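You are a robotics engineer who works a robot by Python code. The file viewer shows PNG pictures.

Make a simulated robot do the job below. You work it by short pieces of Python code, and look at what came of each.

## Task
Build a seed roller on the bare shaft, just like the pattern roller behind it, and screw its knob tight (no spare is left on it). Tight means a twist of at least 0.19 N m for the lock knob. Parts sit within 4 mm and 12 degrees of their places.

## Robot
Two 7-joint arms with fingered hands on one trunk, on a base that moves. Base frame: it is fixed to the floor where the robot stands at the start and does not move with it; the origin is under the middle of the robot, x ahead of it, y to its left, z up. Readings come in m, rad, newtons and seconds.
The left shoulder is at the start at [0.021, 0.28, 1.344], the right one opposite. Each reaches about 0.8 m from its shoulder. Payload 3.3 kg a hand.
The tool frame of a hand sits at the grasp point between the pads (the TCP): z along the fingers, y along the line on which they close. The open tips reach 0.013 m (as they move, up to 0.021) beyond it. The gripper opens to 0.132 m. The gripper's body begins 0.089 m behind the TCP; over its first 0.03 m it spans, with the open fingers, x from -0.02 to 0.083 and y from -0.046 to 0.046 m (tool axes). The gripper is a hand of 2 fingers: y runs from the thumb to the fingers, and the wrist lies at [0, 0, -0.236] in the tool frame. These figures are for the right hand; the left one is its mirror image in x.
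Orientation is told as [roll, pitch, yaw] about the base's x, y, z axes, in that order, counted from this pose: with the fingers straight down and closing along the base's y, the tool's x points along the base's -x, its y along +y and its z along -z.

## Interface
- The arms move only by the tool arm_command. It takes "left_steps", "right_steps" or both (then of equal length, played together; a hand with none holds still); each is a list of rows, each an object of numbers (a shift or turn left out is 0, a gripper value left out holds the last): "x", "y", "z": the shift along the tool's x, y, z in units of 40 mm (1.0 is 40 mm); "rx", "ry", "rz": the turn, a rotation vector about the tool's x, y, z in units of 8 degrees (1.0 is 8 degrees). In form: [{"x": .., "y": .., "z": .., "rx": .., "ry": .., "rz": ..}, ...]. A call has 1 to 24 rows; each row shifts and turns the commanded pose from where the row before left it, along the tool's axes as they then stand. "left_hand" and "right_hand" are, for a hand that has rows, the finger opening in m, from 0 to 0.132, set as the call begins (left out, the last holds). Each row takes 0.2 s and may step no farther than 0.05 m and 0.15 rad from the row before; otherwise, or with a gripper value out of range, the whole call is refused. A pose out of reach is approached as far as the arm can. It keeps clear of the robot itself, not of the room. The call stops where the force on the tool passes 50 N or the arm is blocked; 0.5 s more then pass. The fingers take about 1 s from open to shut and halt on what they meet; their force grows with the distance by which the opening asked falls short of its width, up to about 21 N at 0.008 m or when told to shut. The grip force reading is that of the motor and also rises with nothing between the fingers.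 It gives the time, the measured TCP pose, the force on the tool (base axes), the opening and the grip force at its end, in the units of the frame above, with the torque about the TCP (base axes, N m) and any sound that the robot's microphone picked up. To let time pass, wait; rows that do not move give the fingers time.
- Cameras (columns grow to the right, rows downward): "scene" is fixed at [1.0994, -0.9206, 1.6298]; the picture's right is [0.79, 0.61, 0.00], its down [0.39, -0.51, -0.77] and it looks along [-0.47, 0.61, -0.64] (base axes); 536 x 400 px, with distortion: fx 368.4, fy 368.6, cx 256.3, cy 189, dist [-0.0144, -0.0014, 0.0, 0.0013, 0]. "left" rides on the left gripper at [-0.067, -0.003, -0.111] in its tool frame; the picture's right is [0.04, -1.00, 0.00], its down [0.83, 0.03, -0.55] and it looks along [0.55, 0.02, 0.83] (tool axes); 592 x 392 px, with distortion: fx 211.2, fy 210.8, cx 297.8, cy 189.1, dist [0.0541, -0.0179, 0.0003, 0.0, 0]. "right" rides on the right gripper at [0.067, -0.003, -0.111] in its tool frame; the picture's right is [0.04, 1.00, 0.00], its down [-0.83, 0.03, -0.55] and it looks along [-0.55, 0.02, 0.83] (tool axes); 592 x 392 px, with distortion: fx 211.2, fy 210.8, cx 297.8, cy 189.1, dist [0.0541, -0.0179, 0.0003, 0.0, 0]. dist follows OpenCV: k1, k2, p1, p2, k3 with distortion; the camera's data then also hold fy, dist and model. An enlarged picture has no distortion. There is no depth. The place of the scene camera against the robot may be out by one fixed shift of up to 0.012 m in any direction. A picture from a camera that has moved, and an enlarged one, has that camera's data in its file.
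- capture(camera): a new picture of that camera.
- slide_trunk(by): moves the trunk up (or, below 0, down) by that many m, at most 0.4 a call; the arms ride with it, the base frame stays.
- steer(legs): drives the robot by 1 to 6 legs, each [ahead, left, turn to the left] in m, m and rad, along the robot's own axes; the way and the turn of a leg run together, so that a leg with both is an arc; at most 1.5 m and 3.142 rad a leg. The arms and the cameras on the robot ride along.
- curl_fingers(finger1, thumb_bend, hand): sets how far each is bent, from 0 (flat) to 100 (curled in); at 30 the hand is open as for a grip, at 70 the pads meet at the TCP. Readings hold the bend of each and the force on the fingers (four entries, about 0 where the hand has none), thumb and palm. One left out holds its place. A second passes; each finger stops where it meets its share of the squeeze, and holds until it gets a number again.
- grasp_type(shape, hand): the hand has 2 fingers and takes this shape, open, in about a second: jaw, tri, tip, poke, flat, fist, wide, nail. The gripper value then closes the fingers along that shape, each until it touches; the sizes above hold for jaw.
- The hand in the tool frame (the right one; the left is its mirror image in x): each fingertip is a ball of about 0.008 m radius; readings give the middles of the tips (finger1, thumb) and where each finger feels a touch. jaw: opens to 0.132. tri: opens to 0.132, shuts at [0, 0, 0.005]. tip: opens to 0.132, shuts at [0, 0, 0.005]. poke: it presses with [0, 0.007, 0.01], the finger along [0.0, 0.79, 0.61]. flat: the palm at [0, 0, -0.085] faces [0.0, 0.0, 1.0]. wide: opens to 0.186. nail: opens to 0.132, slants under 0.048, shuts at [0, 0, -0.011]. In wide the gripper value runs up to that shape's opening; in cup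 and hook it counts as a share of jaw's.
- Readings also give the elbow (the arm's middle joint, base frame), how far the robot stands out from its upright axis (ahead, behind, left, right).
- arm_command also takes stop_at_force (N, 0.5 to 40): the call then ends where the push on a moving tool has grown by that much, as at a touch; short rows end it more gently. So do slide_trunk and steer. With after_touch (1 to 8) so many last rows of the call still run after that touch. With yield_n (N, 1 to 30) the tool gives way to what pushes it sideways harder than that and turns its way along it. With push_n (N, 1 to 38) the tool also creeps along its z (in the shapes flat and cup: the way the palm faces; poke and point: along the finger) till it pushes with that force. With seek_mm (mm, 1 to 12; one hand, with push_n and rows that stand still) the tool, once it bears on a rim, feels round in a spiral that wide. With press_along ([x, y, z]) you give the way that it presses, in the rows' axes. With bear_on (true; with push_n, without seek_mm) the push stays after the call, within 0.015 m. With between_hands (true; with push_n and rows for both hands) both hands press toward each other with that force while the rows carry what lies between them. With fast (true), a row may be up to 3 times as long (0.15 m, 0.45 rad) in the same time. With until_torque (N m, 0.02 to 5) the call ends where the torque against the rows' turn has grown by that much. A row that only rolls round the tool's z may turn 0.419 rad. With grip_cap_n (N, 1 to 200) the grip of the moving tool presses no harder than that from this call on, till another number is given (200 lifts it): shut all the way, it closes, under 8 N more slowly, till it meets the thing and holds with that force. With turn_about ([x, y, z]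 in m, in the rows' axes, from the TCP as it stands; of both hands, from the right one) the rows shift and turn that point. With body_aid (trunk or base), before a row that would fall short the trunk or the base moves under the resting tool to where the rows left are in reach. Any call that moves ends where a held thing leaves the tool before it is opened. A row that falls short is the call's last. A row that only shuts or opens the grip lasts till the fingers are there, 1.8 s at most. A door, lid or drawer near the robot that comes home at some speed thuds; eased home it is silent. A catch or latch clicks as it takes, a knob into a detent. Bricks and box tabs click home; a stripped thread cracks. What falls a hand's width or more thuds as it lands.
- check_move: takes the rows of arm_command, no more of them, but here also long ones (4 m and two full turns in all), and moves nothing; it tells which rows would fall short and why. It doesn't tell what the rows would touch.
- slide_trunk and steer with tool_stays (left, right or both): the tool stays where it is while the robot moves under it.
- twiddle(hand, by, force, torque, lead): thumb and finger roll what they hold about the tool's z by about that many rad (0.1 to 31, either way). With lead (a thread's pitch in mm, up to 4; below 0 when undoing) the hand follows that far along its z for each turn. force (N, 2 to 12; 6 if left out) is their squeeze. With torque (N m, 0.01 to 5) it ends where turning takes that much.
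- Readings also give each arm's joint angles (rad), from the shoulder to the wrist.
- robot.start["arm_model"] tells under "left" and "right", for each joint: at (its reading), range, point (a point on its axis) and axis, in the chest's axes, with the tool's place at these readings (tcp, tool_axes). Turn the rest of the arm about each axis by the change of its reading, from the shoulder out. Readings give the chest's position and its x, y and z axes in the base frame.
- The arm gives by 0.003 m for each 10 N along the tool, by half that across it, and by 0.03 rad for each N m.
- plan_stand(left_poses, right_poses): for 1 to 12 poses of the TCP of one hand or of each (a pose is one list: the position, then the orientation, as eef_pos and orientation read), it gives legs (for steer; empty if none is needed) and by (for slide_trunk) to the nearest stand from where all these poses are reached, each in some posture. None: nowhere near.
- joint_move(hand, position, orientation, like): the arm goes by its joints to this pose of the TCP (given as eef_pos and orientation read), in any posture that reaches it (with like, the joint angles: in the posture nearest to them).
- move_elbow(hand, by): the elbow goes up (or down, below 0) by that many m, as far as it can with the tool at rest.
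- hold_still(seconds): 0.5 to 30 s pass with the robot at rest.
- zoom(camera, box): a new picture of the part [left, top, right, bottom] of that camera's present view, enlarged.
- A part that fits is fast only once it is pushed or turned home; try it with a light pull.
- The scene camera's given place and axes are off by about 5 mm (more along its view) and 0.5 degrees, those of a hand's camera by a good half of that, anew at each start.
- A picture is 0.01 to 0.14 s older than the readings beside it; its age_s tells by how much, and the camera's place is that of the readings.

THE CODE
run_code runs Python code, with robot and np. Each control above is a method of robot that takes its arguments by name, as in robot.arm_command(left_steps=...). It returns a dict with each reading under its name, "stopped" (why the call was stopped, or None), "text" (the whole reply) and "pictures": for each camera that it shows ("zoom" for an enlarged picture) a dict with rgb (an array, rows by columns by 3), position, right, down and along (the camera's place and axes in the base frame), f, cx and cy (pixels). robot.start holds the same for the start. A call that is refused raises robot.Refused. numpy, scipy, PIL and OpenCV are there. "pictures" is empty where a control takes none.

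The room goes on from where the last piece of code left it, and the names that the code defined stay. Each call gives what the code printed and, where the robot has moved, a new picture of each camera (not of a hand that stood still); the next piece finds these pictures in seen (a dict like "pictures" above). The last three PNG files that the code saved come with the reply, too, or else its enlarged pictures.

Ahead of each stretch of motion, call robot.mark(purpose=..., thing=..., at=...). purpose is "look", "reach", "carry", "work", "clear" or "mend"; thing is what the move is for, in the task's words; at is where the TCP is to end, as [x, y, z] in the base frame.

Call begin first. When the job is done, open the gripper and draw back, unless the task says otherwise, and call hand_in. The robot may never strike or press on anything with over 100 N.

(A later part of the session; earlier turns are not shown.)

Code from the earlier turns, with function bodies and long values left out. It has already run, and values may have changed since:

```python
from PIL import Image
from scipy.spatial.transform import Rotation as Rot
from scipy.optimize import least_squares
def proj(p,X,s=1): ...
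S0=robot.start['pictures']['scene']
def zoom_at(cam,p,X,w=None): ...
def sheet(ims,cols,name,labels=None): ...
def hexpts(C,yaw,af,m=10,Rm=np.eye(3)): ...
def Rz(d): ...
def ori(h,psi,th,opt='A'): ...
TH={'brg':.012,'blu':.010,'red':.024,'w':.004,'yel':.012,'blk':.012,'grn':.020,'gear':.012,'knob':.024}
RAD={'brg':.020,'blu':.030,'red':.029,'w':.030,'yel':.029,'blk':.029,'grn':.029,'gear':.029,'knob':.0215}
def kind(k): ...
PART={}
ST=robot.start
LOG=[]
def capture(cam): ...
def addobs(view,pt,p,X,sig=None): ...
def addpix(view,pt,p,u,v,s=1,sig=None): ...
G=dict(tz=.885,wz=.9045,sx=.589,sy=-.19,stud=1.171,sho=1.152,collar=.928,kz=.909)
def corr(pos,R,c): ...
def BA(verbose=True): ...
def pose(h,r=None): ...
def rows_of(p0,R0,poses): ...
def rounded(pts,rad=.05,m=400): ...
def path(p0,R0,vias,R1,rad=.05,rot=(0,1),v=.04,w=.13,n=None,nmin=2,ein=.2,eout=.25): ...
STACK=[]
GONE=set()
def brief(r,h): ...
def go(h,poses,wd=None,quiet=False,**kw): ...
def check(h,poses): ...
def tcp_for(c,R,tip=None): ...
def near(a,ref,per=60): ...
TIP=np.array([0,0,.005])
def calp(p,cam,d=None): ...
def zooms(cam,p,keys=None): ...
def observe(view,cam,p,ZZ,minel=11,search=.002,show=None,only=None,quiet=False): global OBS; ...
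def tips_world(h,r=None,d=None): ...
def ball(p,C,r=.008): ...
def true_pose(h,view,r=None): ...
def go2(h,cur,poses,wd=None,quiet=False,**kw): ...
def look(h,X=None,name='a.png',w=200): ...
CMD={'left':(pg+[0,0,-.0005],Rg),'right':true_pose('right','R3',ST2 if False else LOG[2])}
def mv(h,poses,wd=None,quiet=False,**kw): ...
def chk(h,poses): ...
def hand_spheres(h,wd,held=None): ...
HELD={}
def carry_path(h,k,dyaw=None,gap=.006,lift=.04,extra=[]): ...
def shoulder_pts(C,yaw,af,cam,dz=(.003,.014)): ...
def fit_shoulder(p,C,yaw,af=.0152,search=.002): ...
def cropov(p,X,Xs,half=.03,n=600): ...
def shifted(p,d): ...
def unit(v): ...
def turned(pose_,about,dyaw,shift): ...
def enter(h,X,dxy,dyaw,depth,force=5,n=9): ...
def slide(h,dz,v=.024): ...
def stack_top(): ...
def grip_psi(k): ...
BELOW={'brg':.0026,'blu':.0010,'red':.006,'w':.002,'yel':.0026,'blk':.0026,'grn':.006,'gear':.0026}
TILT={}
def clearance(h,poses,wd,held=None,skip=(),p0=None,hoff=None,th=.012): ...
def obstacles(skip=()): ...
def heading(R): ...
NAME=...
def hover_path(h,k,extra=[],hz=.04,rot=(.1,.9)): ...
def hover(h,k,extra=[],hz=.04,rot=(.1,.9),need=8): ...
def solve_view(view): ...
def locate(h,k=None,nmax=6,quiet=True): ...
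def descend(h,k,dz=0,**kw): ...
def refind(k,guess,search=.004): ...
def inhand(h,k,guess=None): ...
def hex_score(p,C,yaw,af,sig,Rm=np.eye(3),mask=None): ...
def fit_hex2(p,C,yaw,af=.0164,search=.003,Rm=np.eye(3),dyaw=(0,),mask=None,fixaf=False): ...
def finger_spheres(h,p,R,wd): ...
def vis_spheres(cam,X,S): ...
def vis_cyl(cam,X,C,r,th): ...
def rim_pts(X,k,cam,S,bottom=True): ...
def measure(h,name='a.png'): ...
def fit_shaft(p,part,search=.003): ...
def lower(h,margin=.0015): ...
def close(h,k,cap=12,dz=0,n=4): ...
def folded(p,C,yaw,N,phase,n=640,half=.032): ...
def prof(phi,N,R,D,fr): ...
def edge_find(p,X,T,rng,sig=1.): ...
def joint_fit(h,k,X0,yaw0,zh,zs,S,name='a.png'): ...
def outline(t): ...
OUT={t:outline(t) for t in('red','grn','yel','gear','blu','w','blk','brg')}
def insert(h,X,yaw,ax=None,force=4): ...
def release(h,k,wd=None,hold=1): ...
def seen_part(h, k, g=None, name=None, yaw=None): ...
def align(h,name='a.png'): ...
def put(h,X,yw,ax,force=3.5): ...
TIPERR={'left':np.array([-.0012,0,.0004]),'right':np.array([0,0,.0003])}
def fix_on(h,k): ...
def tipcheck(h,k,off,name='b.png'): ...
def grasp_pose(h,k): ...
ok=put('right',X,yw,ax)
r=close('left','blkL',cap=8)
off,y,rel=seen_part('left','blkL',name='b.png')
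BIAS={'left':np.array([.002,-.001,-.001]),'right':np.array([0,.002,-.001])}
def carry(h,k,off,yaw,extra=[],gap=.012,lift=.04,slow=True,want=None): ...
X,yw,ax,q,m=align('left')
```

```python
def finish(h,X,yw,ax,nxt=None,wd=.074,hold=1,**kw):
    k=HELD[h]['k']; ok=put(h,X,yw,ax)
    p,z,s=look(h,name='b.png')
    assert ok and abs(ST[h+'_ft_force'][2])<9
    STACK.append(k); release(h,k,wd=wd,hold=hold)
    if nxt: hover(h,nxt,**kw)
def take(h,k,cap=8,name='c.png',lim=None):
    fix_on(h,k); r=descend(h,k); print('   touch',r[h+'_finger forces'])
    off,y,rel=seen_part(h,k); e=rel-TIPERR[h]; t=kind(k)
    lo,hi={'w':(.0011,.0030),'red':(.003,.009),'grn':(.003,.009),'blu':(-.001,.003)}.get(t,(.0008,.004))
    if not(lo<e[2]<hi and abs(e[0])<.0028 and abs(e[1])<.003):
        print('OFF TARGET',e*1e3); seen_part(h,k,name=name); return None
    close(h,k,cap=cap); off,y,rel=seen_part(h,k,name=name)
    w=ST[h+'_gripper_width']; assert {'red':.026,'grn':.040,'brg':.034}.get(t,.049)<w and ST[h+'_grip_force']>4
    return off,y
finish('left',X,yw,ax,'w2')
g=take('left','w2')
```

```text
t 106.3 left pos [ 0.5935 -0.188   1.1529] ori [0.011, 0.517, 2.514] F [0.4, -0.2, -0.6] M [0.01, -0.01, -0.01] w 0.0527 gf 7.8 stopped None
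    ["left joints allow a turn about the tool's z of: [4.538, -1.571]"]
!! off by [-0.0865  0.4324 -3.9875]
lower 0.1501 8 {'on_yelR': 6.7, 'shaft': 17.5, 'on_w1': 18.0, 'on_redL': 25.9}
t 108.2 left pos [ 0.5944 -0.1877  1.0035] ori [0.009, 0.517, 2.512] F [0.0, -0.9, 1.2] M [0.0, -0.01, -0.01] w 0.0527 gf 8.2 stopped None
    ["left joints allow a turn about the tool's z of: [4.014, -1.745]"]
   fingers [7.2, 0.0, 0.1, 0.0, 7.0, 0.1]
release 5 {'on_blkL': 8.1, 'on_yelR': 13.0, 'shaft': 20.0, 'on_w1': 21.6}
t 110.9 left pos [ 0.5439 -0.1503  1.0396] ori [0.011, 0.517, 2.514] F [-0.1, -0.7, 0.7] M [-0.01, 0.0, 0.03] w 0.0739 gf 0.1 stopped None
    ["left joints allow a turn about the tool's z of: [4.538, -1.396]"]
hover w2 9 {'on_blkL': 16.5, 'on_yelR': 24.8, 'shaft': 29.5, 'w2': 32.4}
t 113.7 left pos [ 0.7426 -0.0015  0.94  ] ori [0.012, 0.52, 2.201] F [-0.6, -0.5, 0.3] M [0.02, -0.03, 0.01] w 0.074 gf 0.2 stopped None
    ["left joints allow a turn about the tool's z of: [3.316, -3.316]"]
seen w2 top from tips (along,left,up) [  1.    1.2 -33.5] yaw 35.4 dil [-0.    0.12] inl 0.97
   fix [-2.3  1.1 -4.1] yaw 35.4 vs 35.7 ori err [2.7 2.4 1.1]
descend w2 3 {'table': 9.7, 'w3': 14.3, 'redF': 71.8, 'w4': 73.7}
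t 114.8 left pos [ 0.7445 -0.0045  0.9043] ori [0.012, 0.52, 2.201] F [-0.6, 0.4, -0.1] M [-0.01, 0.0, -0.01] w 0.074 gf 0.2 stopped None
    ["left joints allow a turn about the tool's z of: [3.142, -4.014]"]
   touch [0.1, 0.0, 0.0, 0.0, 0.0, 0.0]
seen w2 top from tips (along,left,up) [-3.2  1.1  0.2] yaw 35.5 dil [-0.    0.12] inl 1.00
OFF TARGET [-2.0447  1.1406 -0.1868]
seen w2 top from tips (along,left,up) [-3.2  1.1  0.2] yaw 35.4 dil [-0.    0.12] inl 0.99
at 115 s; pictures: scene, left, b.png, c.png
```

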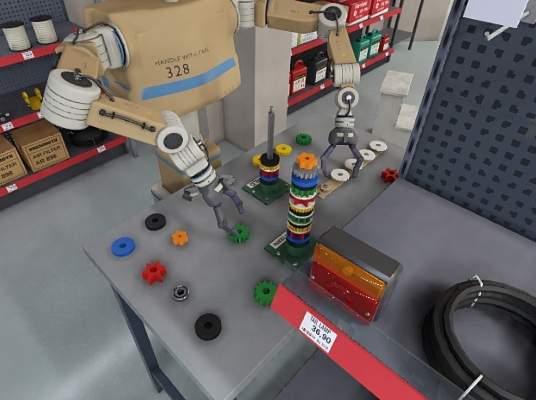

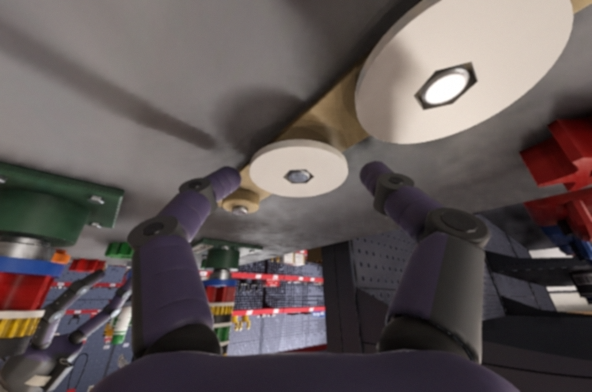

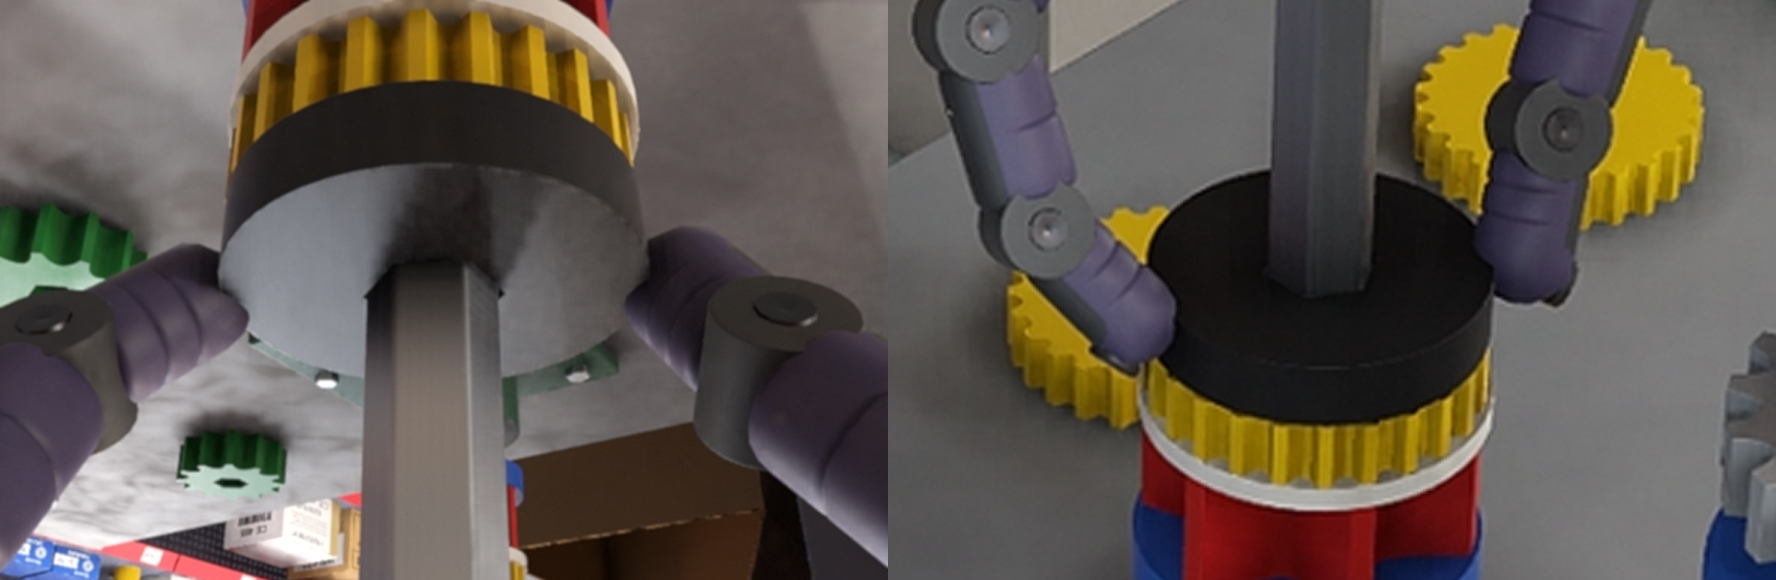

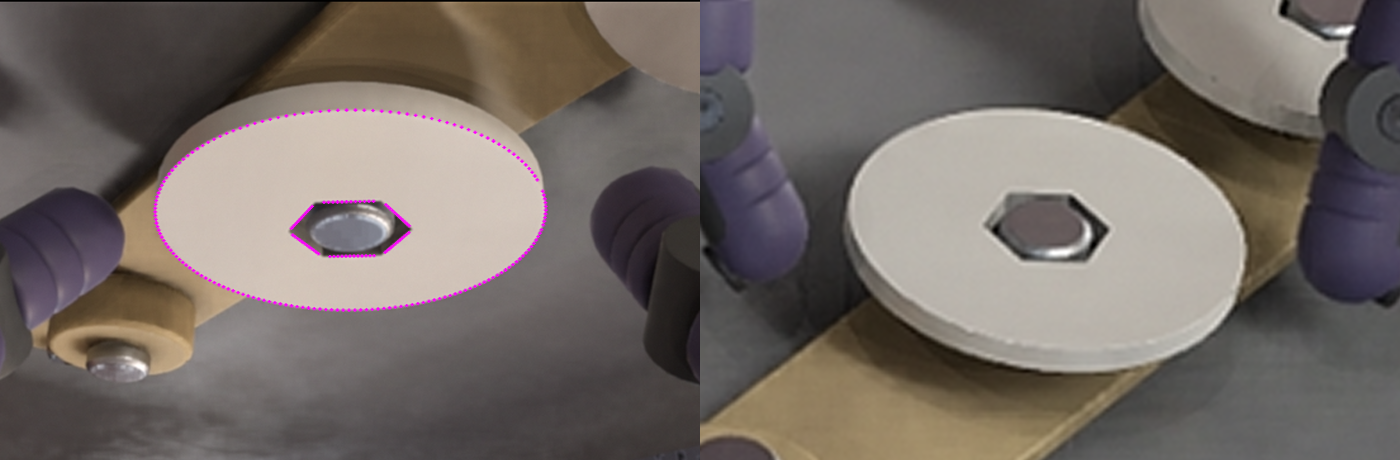

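```python
def trim(h,k,rel):
    p0,R0_=CMD[h]; B=Rz(np.degrees(np.arctan2(R0_[1,2],R0_[0,2]))); e=rel-TIPERR[h]-[0,0,BELOW[kind(k)]]
    mv(h,[(p0+B@e,R0_)]); CMD[h]=(p0,R0_)
    return seen_part(h,k)
def grip(h,k,cap=8,name='c.png'):
    close(h,k,cap=cap); off,y,rel=seen_part(h,k,name=name); t=kind(k)
    w=ST[h+'_gripper_width']; assert {'red':.026,'grn':.040,'brg':.034}.get(t,.049)<w and ST[h+'_grip_force']>4
    return off,y,rel
off,y,rel=trim('left','w2',np.array([-.0032,.0011,.0002]))
assert .0013<rel[2]<.0034
off,y,rel=grip('left','w2')
carry('left','w2',off,y,gap=.013)
X,yw,ax,q,m=align('left')
```

```text
t 115.2 left pos [ 0.7453 -0.0009  0.9022] ori [0.012, 0.52, 2.201] F [-0.5, 0.4, 0.0] M [-0.03, 0.02, -0.02] w 0.074 gf 0.1 stopped None
    ["left joints allow a turn about the tool's z of: [3.142, -4.014]"]
seen w2 top from tips (along,left,up) [-0.5 -2.9  2.3] yaw 35.5 dil [-0.    0.11] inl 0.99
t 116.6 left pos [ 0.7453 -0.0009  0.9023] ori [0.012, 0.52, 2.201] F [-0.9, -0.9, 0.3] M [-0.02, 0.0, 0.01] w 0.0554 gf 8.0 stopped None
    ["left joints allow a turn about the tool's z of: [3.142, -4.014]"]
   fingers [7.4, 0.1, 0.0, 0.0, 7.3, 0.0] [[0.0004, 0.036, 0.0057], [-0.0005, -0.0362, 0.0039]]
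seen w2 top from tips (along,left,up) [-0.  -1.4  2.3] yaw 34.0 dil [-0.    0.12] inl 0.97
carry w2 16 heading -34.7 {'shaft': 14.0, 'w3': 31.9, 'table': 36.3, 'redF': 88.0}
t 121.0 left pos [ 0.5922 -0.1839  1.1884] ori [0.012, 0.522, 2.543] F [-0.8, 0.0, -0.6] M [0.0, 0.01, 0.02] w 0.055 gf 8.1 stopped None
    ["left joints allow a turn about the tool's z of: [4.538, -1.571]"]
shaft [-1.5  0.4 -1.7] ac 18.20 sc 0.36 n 59 | hole yaw 52.7 af 16.96 sc 0.43 | rim: scale -1.4% off (-0.0,-0.1) pitch 0.2 deg | scene sc 0.36 nhex 60
hole-shaft [ 1.12  3.65 35.15] miss 0.19 w [0.69 0.66 0.3 ]  by size [ 1.67  3.19 34.74]  planned z 34.0
joint: hole-shaft [ 1.07  3.63 35.31] yaw 52.6 pitch 0.2 roll -0.1 dil [-0.01  0.14 -0.06  0.34] rng -0.7 sd [0.09 0.09 0.07 1.73 0.16 0.15] n [144, 72, 115, 50] inl 0.95
at 121 s; pictures: scene, left, c.png, a.png
```

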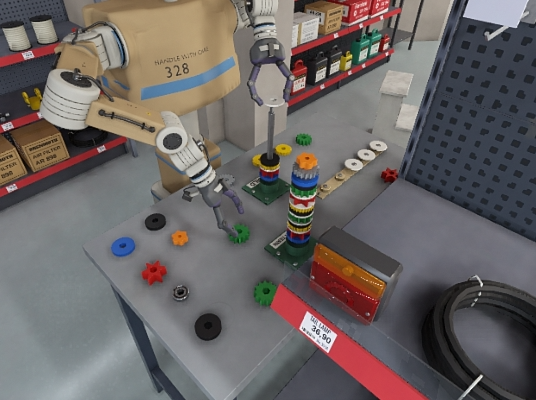

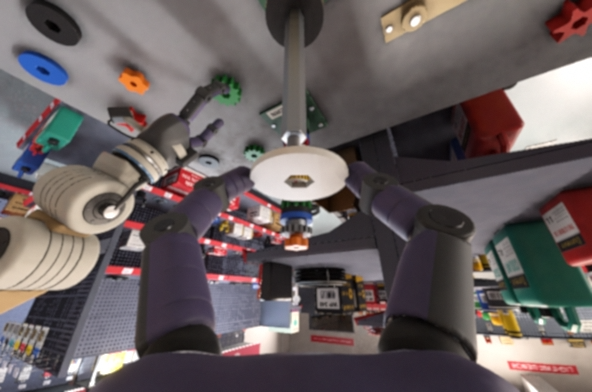

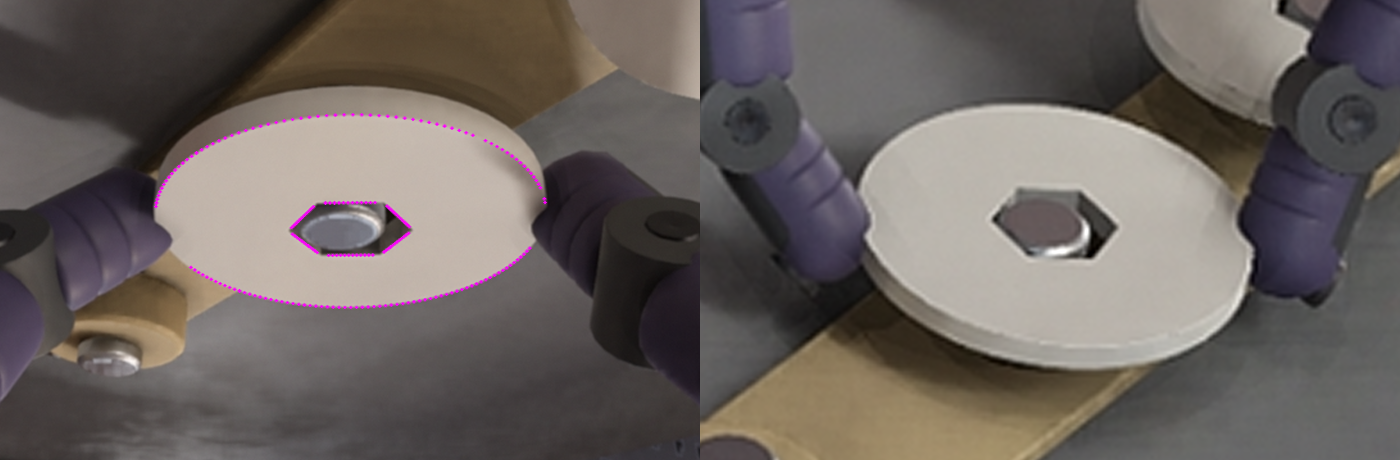

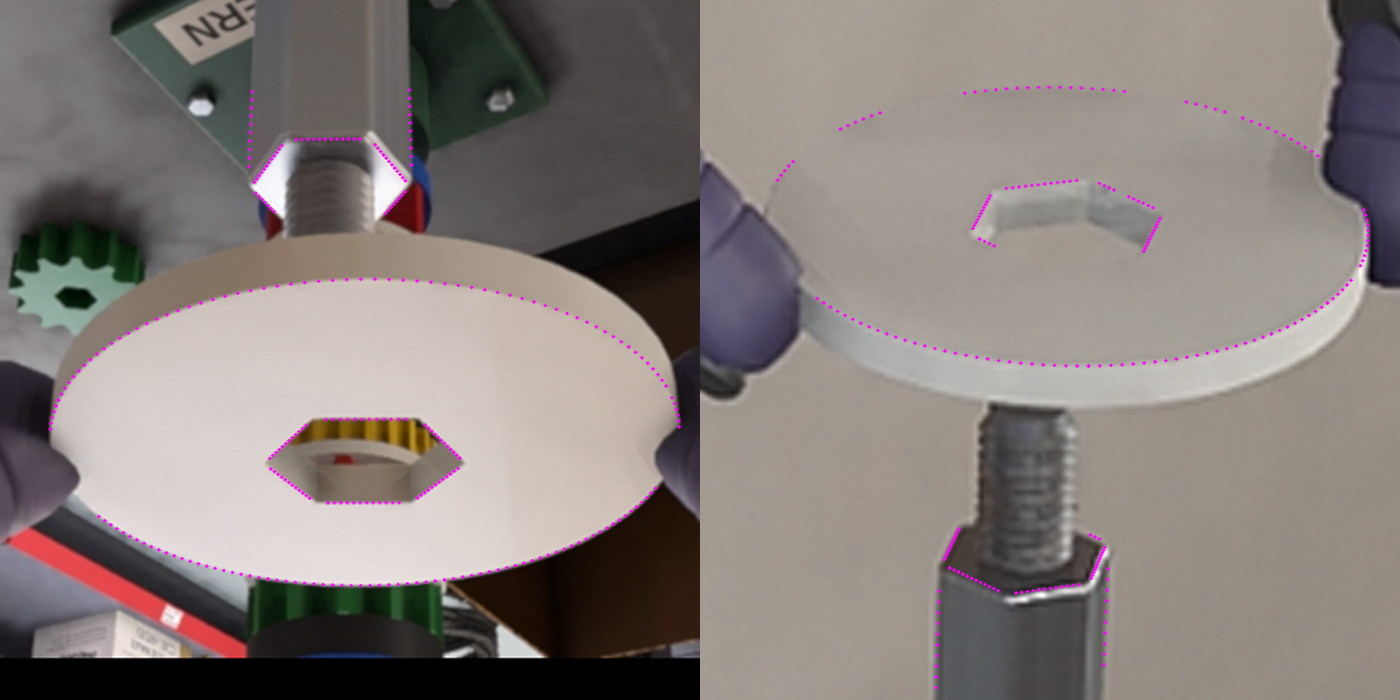

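```python
finish('left',X,yw,ax,'w3')
g=take('right','grnR',cap=10)
```

```text
t 123.0 left pos [ 0.5904 -0.187   1.1513] ori [0.011, 0.518, 2.553] F [-0.7, 0.9, -0.5] M [0.01, 0.0, -0.03] w 0.055 gf 7.9 stopped None
    ["left joints allow a turn about the tool's z of: [4.538, -1.571]"]
lower 0.1441 8 {'on_blkL': -3.4, 'on_yelR': 6.2, 'shaft': 16.4, 'on_w1': 17.7}
t 125.1 left pos [ 0.5927 -0.1868  1.0068] ori [0.011, 0.518, 2.553] F [-0.6, 0.4, -0.5] M [-0.01, -0.04, 0.05] w 0.0549 gf 8.2 stopped None
    ["left joints allow a turn about the tool's z of: [3.665, -1.571]"]
   fingers [7.1, 0.1, 0.0, 0.1, 7.6, 0.0]
release 5 {'on_w2': 4.9, 'on_blkL': 5.9, 'on_yelR': 11.3, 'on_w1': 20.5}
t 127.1 left pos [ 0.5392 -0.1532  1.0425] ori [0.014, 0.524, 2.556] F [-0.7, 0.1, -1.1] M [0.02, 0.01, 0.01] w 0.0735 gf 0.0 stopped None
    ["left joints allow a turn about the tool's z of: [4.712, -1.222]"]
hover w3 10 {'on_w2': 22.3, 'on_blkL': 25.4, 'w3': 32.4, 'on_yelR': 33.7}
t 130.3 left pos [0.7495 0.0805 0.9425] ori [0.012, 0.523, 2.456] F [-0.5, -0.1, -0.4] M [-0.01, 0.03, 0.0] w 0.0735 gf 0.0 stopped None
    ["left joints allow a turn about the tool's z of: [3.316, -3.142]"]
seen grnR top from tips (along,left,up) [ -0.3  -3.4 -32.4] yaw 44.0 dil [-0.12  0.03] inl 0.99
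   fix [-2.1  2.8 -0.3] yaw 44.0 vs 43.6 ori err [-3.8 -0.3 -0.2]
descend grnR 3 {'table': 6.0, 'knob': 45.8, 'pplate': 71.1, 'blkR': 96.6}
t 131.4 right pos [ 0.6462 -0.4028  0.8984] ori [-0.004, -0.522, 0.501] F [-0.4, -0.2, 0.2] M [0.01, -0.01, 0.0] w 0.0689 gf 0.1 stopped None
    ["right joints allow a turn about the tool's z of: [2.967, -3.491]"]
   touch [0.0, 0.0, 0.1, 0.2, 0.0, 0.1]
seen grnR top from tips (along,left,up) [-0.6  2.4  7.2] yaw 44.1 dil [-0.11  0.03] inl 0.99
t 132.9 right pos [ 0.6459 -0.4023  0.8983] ori [-0.004, -0.522, 0.503] F [-0.9, -0.5, 0.3] M [0.02, 0.02, 0.02] w 0.0451 gf 10.2 stopped None
    ["right joints allow a turn about the tool's z of: [2.967, -3.491]"]
   fingers [9.7, 0.0, 0.1, 0.0, 9.5, 0.0] [[-0.0001, 0.0294, 0.0048], [0.0004, -0.0285, 0.0041]]
seen grnR top from tips (along,left,up) [-4.2  1.1  9.8] yaw 43.9 dil [ 0.   -0.07] inl 0.71
at 133 s; pictures: scene, right, left, b.png, c.png
```

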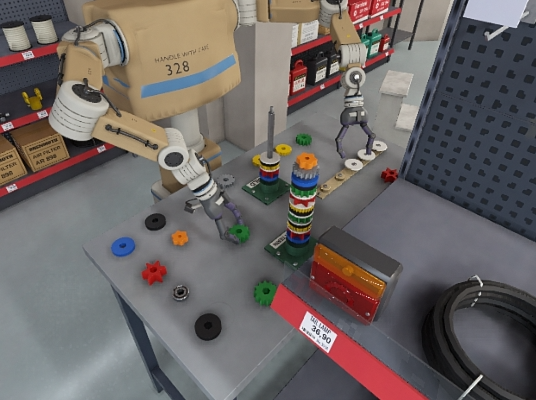

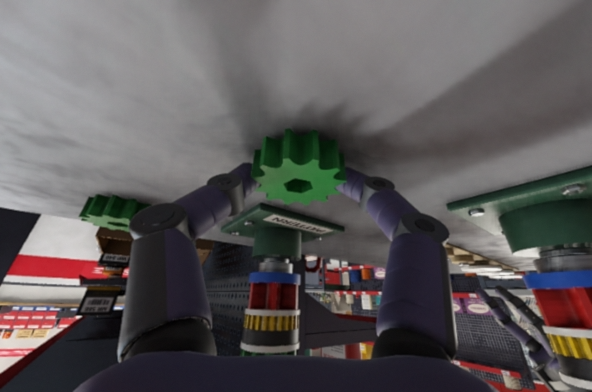

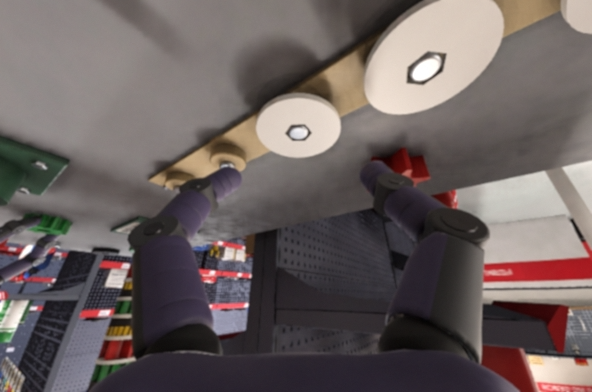

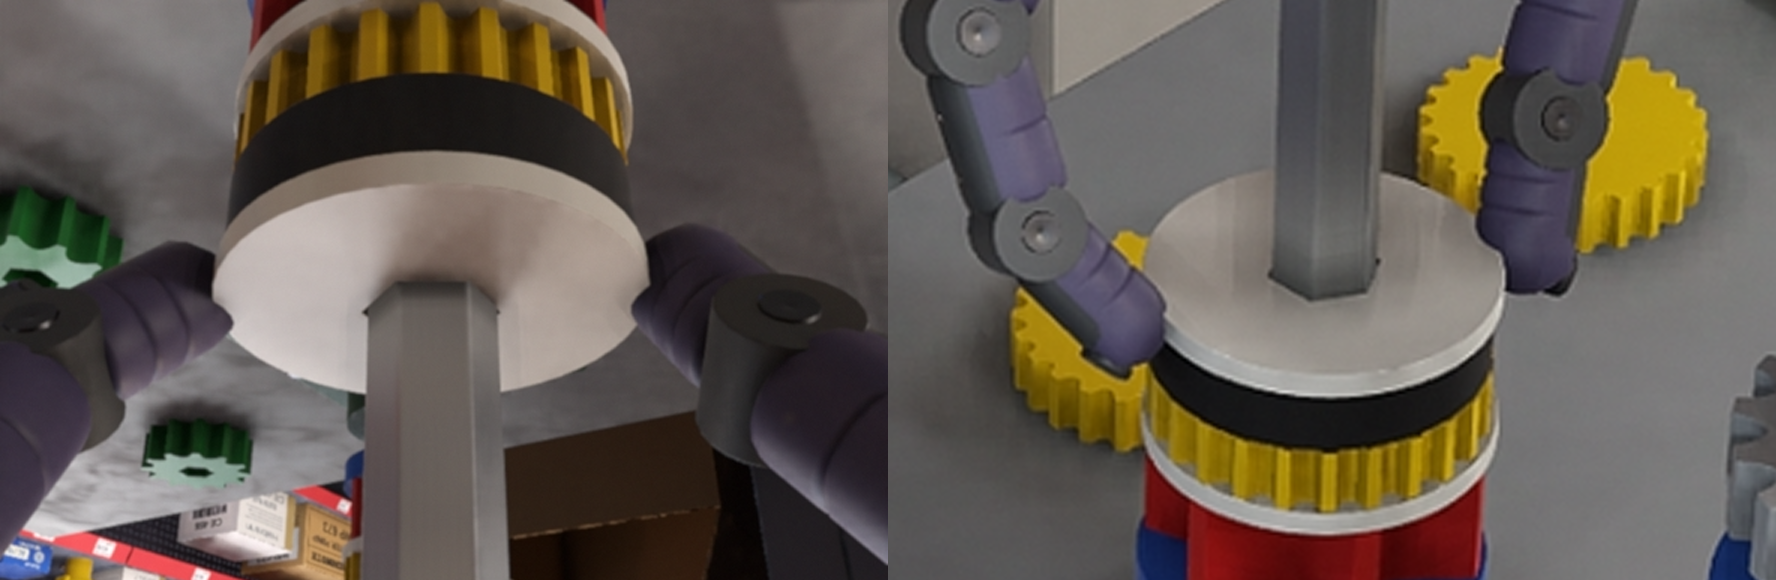

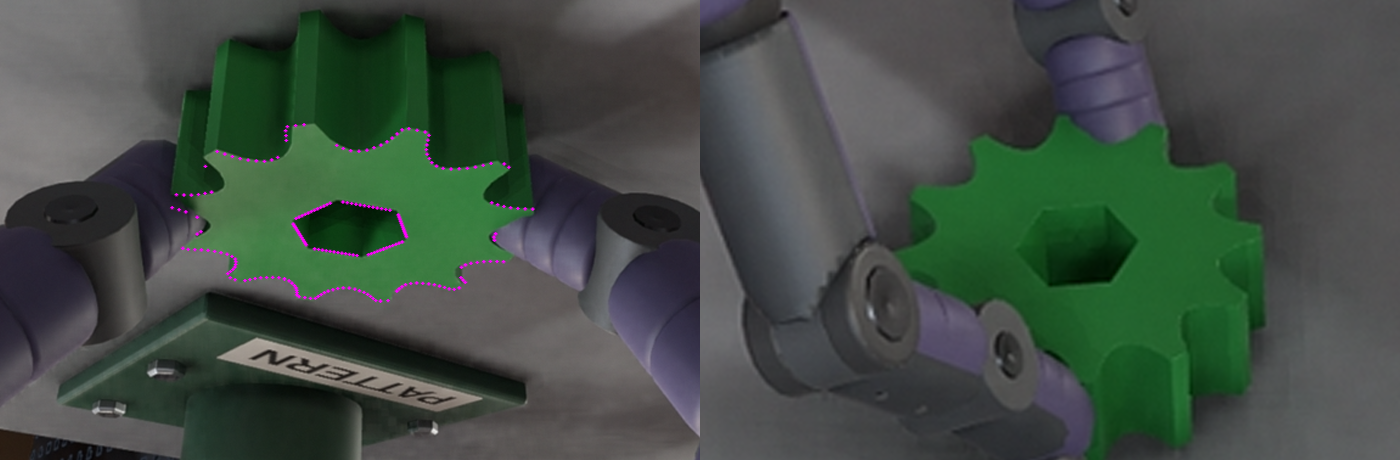

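```python
for r in LOG[-22:]:
    print('%.1f'%r['time'],np.array(r['chest position']),r['chest axes'][2],r['trunk travel left (down, up)'][0],np.array(r['left_eef_pos']),np.array(r['right_eef_pos']))
def seen_part(h,k,g=None,name=None,yaw=None,free=False):
    t=kind(k); ph=capture(h); pc=calp(ph,h); pt,Rt=pose(h); g=pt+Rt@TIP+[0,0,BELOW[t]] if g is None else g
    z=calp(zoom_at(h,pc,g,w=125),h); yaw=PART[k]['yaw'] if yaw is None else yaw
    X0,y,af,sc=fit_hex2(z,g,yaw,af=.0169,search=.003,dyaw=(-4,0,4)); cam=z['position']; X0=cam+(X0-cam)*np.clip(17.0/af,.97,1.03)
    O,OT=OUT[t]; H,HT=hexpts(np.zeros(3),0,.0167,m=12); S=finger_spheres(h,pt,Rt,ST[h+'_gripper_width'])
    psi=np.degrees(np.arctan2(Rt[1,1],Rt[0,1]))+(-90 if h=='right' else 90); B=Rz(psi)
    def Rm(q): return Rot.from_rotvec(B@np.radians([q[7],q[6],0])).as_matrix()@Rz(y+q[3])
    def pts(q,wh):
        P,T=(O,OT) if wh==0 else (H,HT); R=Rm(q); return (P+np.cross(T,[0,0,1.])*q[4+wh]*1e-3)@R.T+X0+q[:3]*1e-3,T@R.T
    best=None
    for p0 in((0,-3,-6,3) if free else (0,)):
        q=np.zeros(8); q[6]=p0
        for it,rg in enumerate((12,8,5,3)):
            D=[]
            for wh in(0,1):
                P,T=pts(q,wh); uv,n,w=edge_find(z,P,T,rg); D.append((wh,uv,n,w*vis_spheres(cam,P,S)))
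            def res(q): return np.concatenate([((proj(z,pts(q,wh)[0])-uv)*n).sum(1)*np.sqrt(w)/.8*(1 if wh==0 or t not in('w',) else .5) for wh,uv,n,w in D]+[3*q[4:6]/np.array([.05,.2]),q[6:]*(.3 if free else 100)])
            o=least_squares(res,q,loss='cauchy' if it else 'soft_l1',f_scale=1.5); q=o.x
        sc=np.sum((np.abs(o.fun)<1.)&(o.fun!=0))
        if best is None or sc>best[0]: best=(sc,q,o,D)
    _,q,o,D=best
    X=X0+q[:3]*1e-3; rel=(X-pt-Rt@TIP)@B
    print('seen',k,'top from tips (along,left,up)',np.round(rel*1e3,1),'yaw %.1f pitch %.1f roll %.1f'%(y+q[3],q[6],q[7]),'dil',np.round(q[4:6],2),'inl %.2f'%np.mean(np.abs(o.fun[o.fun!=0])<1.5))
    AX[h]=Rm(q)[:,2]
    if name:
        s=calp(zoom_at('scene',calp(S0,'scene'),X),'scene'); zz=calp(zoom_at(h,pc,g,w=190),h)
        sheet([cropov(zz,X,[pts(q,wh)[0][D[wh][3]>0] for wh in(0,1)],half=.055,n=700)[120:580],cropov(s,X,[],half=.055,n=700)[120:580]],2,name)
    return Rt.T@(X-pt),y+q[3],rel
AX={}
off,y,rel=seen_part('right','grnR',name='a.png',free=True)
```

```text
87.8 [ 0.2032 -0.1622  1.2944] [0.0106, 0.0008, 0.9999] -0.575 [0.6495 0.1511 0.9344] [ 0.5901 -0.1872  1.193 ]
90.0 [ 0.2036 -0.1619  1.2936] [0.0108, 0.0008, 0.9999] -0.575 [0.6496 0.151  0.9343] [ 0.591  -0.1915  1.1546]
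92.3 [ 0.2027 -0.1625  1.2923] [0.011, 0.001, 0.9999] -0.575 [0.6495 0.151  0.9346] [ 0.5904 -0.1924  0.9925]
94.7 [ 0.2027 -0.163   1.2923] [0.011, 0.0006, 0.9999] -0.575 [0.6497 0.1511 0.9342] [ 0.5378 -0.2251  1.0289]
97.1 [ 0.2027 -0.1644  1.2949] [0.0107, -0.0003, 0.9999] -0.575 [0.6495 0.1508 0.9345] [ 0.6452 -0.3994  0.938 ]
98.2 [ 0.2021 -0.1638  1.2949] [0.01, -0.0007, 1.0] -0.575 [0.6506 0.1504 0.8939] [ 0.6448 -0.3998  0.9383]
99.4 [ 0.2026 -0.1638  1.2948] [0.0103, -0.0006, 0.9999] -0.575 [0.6515 0.1502 0.894 ] [ 0.6436 -0.3997  0.9389]
104.1 [ 0.2031 -0.1656  1.2929] [0.0109, -0.0021, 0.9999] -0.575 [ 0.5939 -0.189   1.1923] [ 0.6438 -0.4014  0.9377]
106.3 [ 0.2033 -0.1658  1.2929] [0.011, -0.0022, 0.9999] -0.575 [ 0.5935 -0.188   1.1529] [ 0.6438 -0.4015  0.9377]
108.2 [ 0.2036 -0.1662  1.2922] [0.0113, -0.0024, 0.9999] -0.575 [ 0.5944 -0.1877  1.0035] [ 0.6438 -0.4017  0.9377]
110.9 [ 0.2029 -0.1653  1.2941] [0.0108, -0.0021, 0.9999] -0.575 [ 0.5439 -0.1503  1.0396] [ 0.6438 -0.4014  0.9377]
113.7 [ 0.2034 -0.1646  1.2922] [0.0116, -0.0011, 0.9999] -0.575 [ 0.7426 -0.0015  0.94  ] [ 0.6435 -0.3994  0.9381]
114.8 [ 0.2034 -0.1642  1.2913] [0.0117, -0.0012, 0.9999] -0.575 [ 0.7445 -0.0045  0.9043] [ 0.6434 -0.3994  0.9382]
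115.2 [ 0.2034 -0.1641  1.2913] [0.0117, -0.0012, 0.9999] -0.575 [ 0.7453 -0.0009  0.9022] [ 0.6435 -0.3994  0.9381]
116.6 [ 0.2034 -0.1641  1.2913] [0.0117, -0.0012, 0.9999] -0.575 [ 0.7453 -0.0009  0.9023] [ 0.6435 -0.3994  0.9381]
121.0 [ 0.2041 -0.1663  1.2926] [0.011, -0.0021, 0.9999] -0.575 [ 0.5922 -0.1839  1.1884] [ 0.6437 -0.4019  0.9394]
123.0 [ 0.2041 -0.1665  1.2928] [0.0109, -0.0022, 0.9999] -0.575 [ 0.5904 -0.187   1.1513] [ 0.6436 -0.4021  0.9394]
125.1 [ 0.2038 -0.1659  1.2927] [0.0109, -0.0022, 0.9999] -0.575 [ 0.5927 -0.1868  1.0068] [ 0.6435 -0.402   0.9395]
127.1 [ 0.204  -0.166   1.2933] [0.0105, -0.0022, 0.9999] -0.575 [ 0.5392 -0.1532  1.0425] [ 0.6434 -0.4021  0.9395]
130.3 [ 0.2042 -0.1642  1.2987] [0.0108, -0.0008, 0.9999] -0.575 [0.7495 0.0805 0.9425] [ 0.644  -0.3995  0.9385]
131.4 [ 0.2043 -0.1642  1.2987] [0.0108, -0.0008, 0.9999] -0.581 [0.7499 0.0807 0.9435] [ 0.6462 -0.4028  0.8984]
132.9 [ 0.2043 -0.1642  1.2987] [0.0108, -0.0008, 0.9999] -0.581 [0.75   0.0808 0.9434] [ 0.6459 -0.4023  0.8983]
seen grnR top from tips (along,left,up) [-1.3  1.2  8.2] yaw 43.1 pitch -1.3 roll -0.5 dil [-0.1   0.03] inl 0.98
at 133 s; pictures: a.png
```

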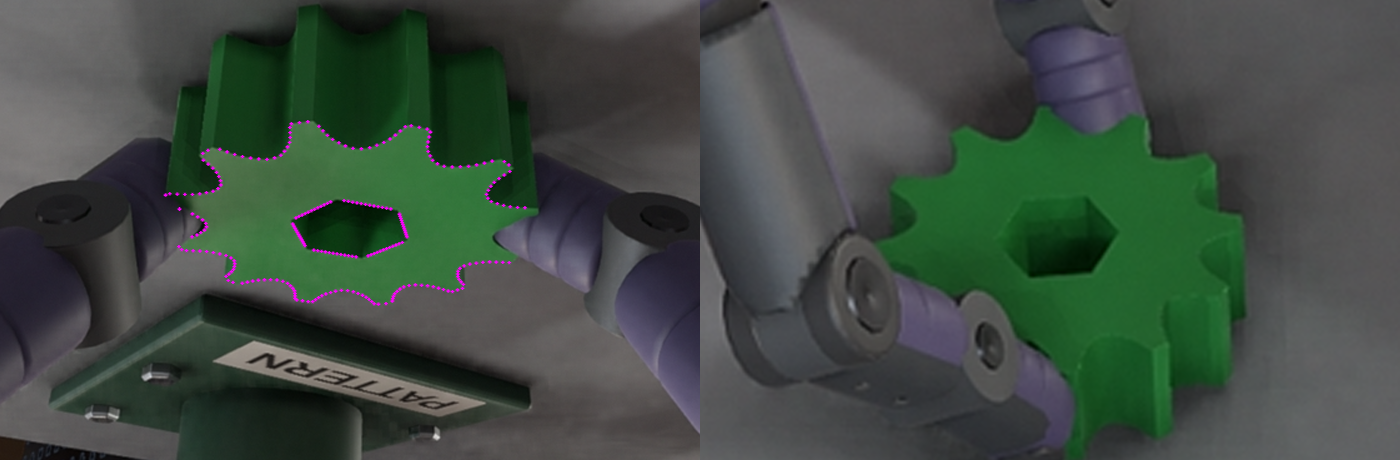

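```python
carry('right','grnR',off,y,gap=.011,want=12)
X,yw,ax,q,m=align('right')
```

```text
carry grnR 16 heading 39.1 {'shaft': 12.0, 'table': 28.7, 'pplate': 53.6, 'knob': 69.7}
t 136.6 right pos [ 0.5951 -0.192   1.198 ] ori [0.002, -0.52, 0.676] F [0.4, 0.1, -1.2] M [0.01, -0.01, -0.01] w 0.0445 gf 9.7 stopped None
    ["right joints allow a turn about the tool's z of: [2.094, -4.363]"]
shaft [-0.5  0.4 -0.2] ac 18.27 sc 0.29 n 41 | hole yaw 51.1 af 17.22 sc 0.24 |  | scene sc 0.35 nhex 17
hole-shaft [ 3.12 -1.92 47.99] miss 0.82 w [0.1  0.56 0.82]  by size [ 1.09 -3.82 49.04]  planned z 48.0
joint: hole-shaft [ 3.17 -1.7  47.75] yaw 53.1 pitch -6.2 roll -0.8 dil [-0.01  0.02 -0.2   0.04] rng 1.6 sd [0.14 0.12 0.11 0.21 0.22 0.21] n [135, 72, 92, 32] inl 0.94
at 137 s; pictures: scene, right, a.png
```

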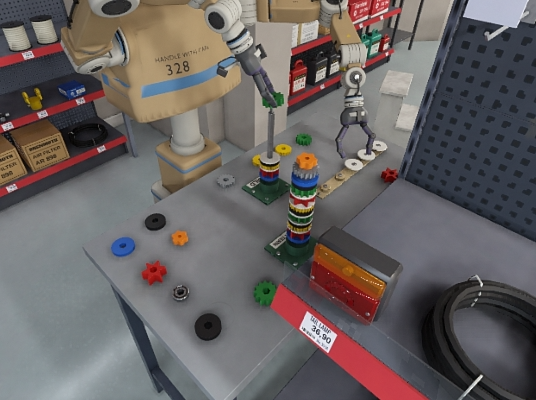

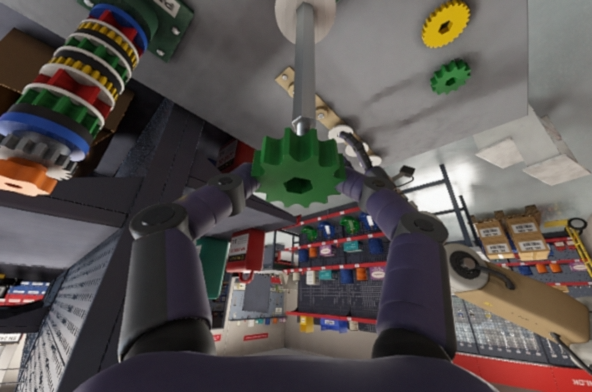

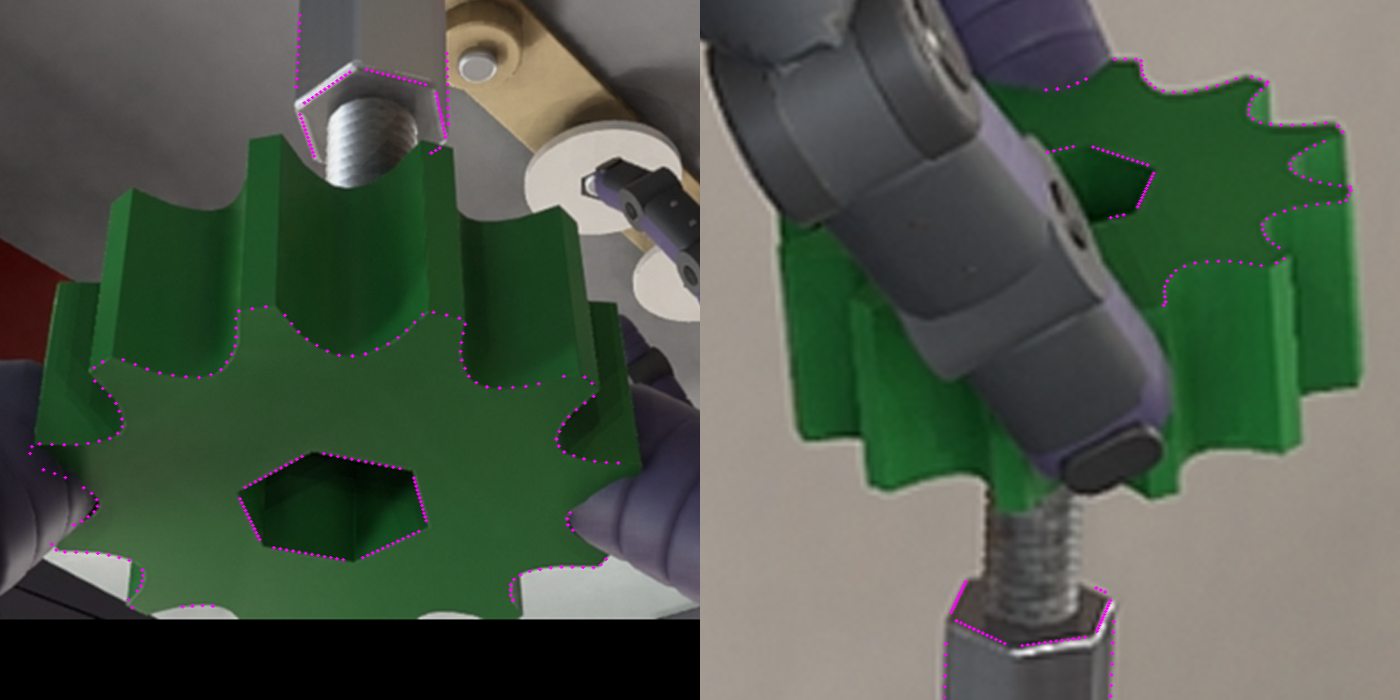

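```python
pt,Rt=pose('right'); Cc=pt+Rt@np.array([0,0,-.10])
s=calp(zoom_at('scene',calp(S0,'scene'),Cc,w=110),'scene')
L=[pt+np.array([[x,0,zz] for zz in np.linspace(-.17,-.06,23)])@Rt.T for x in(-.022,-.032)]
ax_=np.array([[0,0,t] for t in np.linspace(0,.17,35)])@Rot.from_rotvec(np.cross([0,0,1.],ax)).as_matrix().T+X
Image.fromarray(cropov(s,Cc,L+[ax_,ax_-heading(Rt)*.009],half=.11,n=900)).save('a.png')
```

```text
at 137 s; pictures: a.png
```

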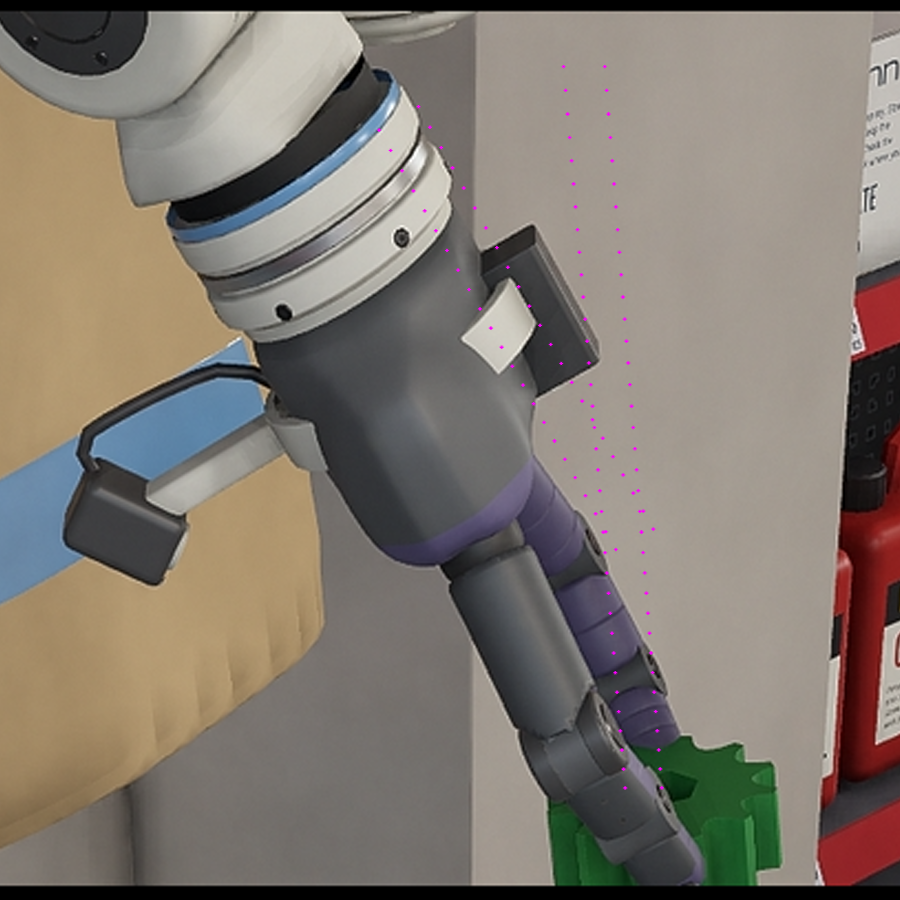

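```python
def lower(h,margin=None,mintilt=28.5):
    k=HELD[h]['k']; margin=margin or (.0035 if kind(k)=='w' else .0018); dz=HELD[h]['ztop']-(stack_top()+TH[kind(k)])-margin
    if dz<=0.001: return None
    ps=slide(h,dz); p0,R0_=CMD[h]; tilt=np.degrees(np.arccos(-R0_[2,2]))
    if tilt<mintilt-.5 and G['stud']-(stack_top()+TH[kind(k)])>.075:
        hd_=heading(R0_); lat=np.array([-hd_[1],hd_[0],0]); out=[]
        for p,R in ps:
            f=np.clip((p0[2]-p[2]-.008)/.05,0,1); R2=Rot.from_rotvec(-lat*np.radians(mintilt-tilt)*f).as_matrix()@R
            out.append((p+R@TIP-R2@TIP,R2))
        ps=out; print('   lean back %.1f -> %.1f'%(tilt,np.degrees(np.arccos(-ps[-1][1][2,2]))))
    cl=clearance(h,ps,ST[h+'_gripper_width']); print('lower %.4f'%dz,len(ps),cl)
    assert chk(h,ps) and cl.get('shaft',9)>3
    r=mv(h,ps); print('   fingers',r[h+'_finger forces']); return r
r=insert('right',X,yw,ax,3.5)
if r['stopped'] is None and abs(r['right_ft_force'][2])<3: lower('right')
p,z,s=look('right')
```

```text
t 139.5 right pos [ 0.5921 -0.1912  1.1573] ori [0.014, -0.413, 0.685] F [-0.1, -0.6, 0.2] M [0.0, -0.01, 0.0] w 0.0442 gf 10.4 stopped None
    ["right joints allow a turn about the tool's z of: [2.094, -4.363]"]
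   lean back 23.8 -> 28.5
lower 0.1338 7 {'on_w2': 5.5, 'on_blkL': 9.5, 'shaft': 10.9, 'on_yelR': 21.5}
t 141.3 right pos [ 0.5918 -0.1914  1.0254] ori [0.02, -0.493, 0.68] F [0.4, 0.3, 1.6] M [0.0, 0.02, 0.0] w 0.0442 gf 9.6 stopped None
    ["right joints allow a turn about the tool's z of: [2.269, -3.491]"]
!! off by [ 2.5402 -2.7644  2.531 ]
   fingers [13.0, 0.1, 0.1, 0.0, 13.9, 0.1]
at 141 s; pictures: scene, right, a.png
```

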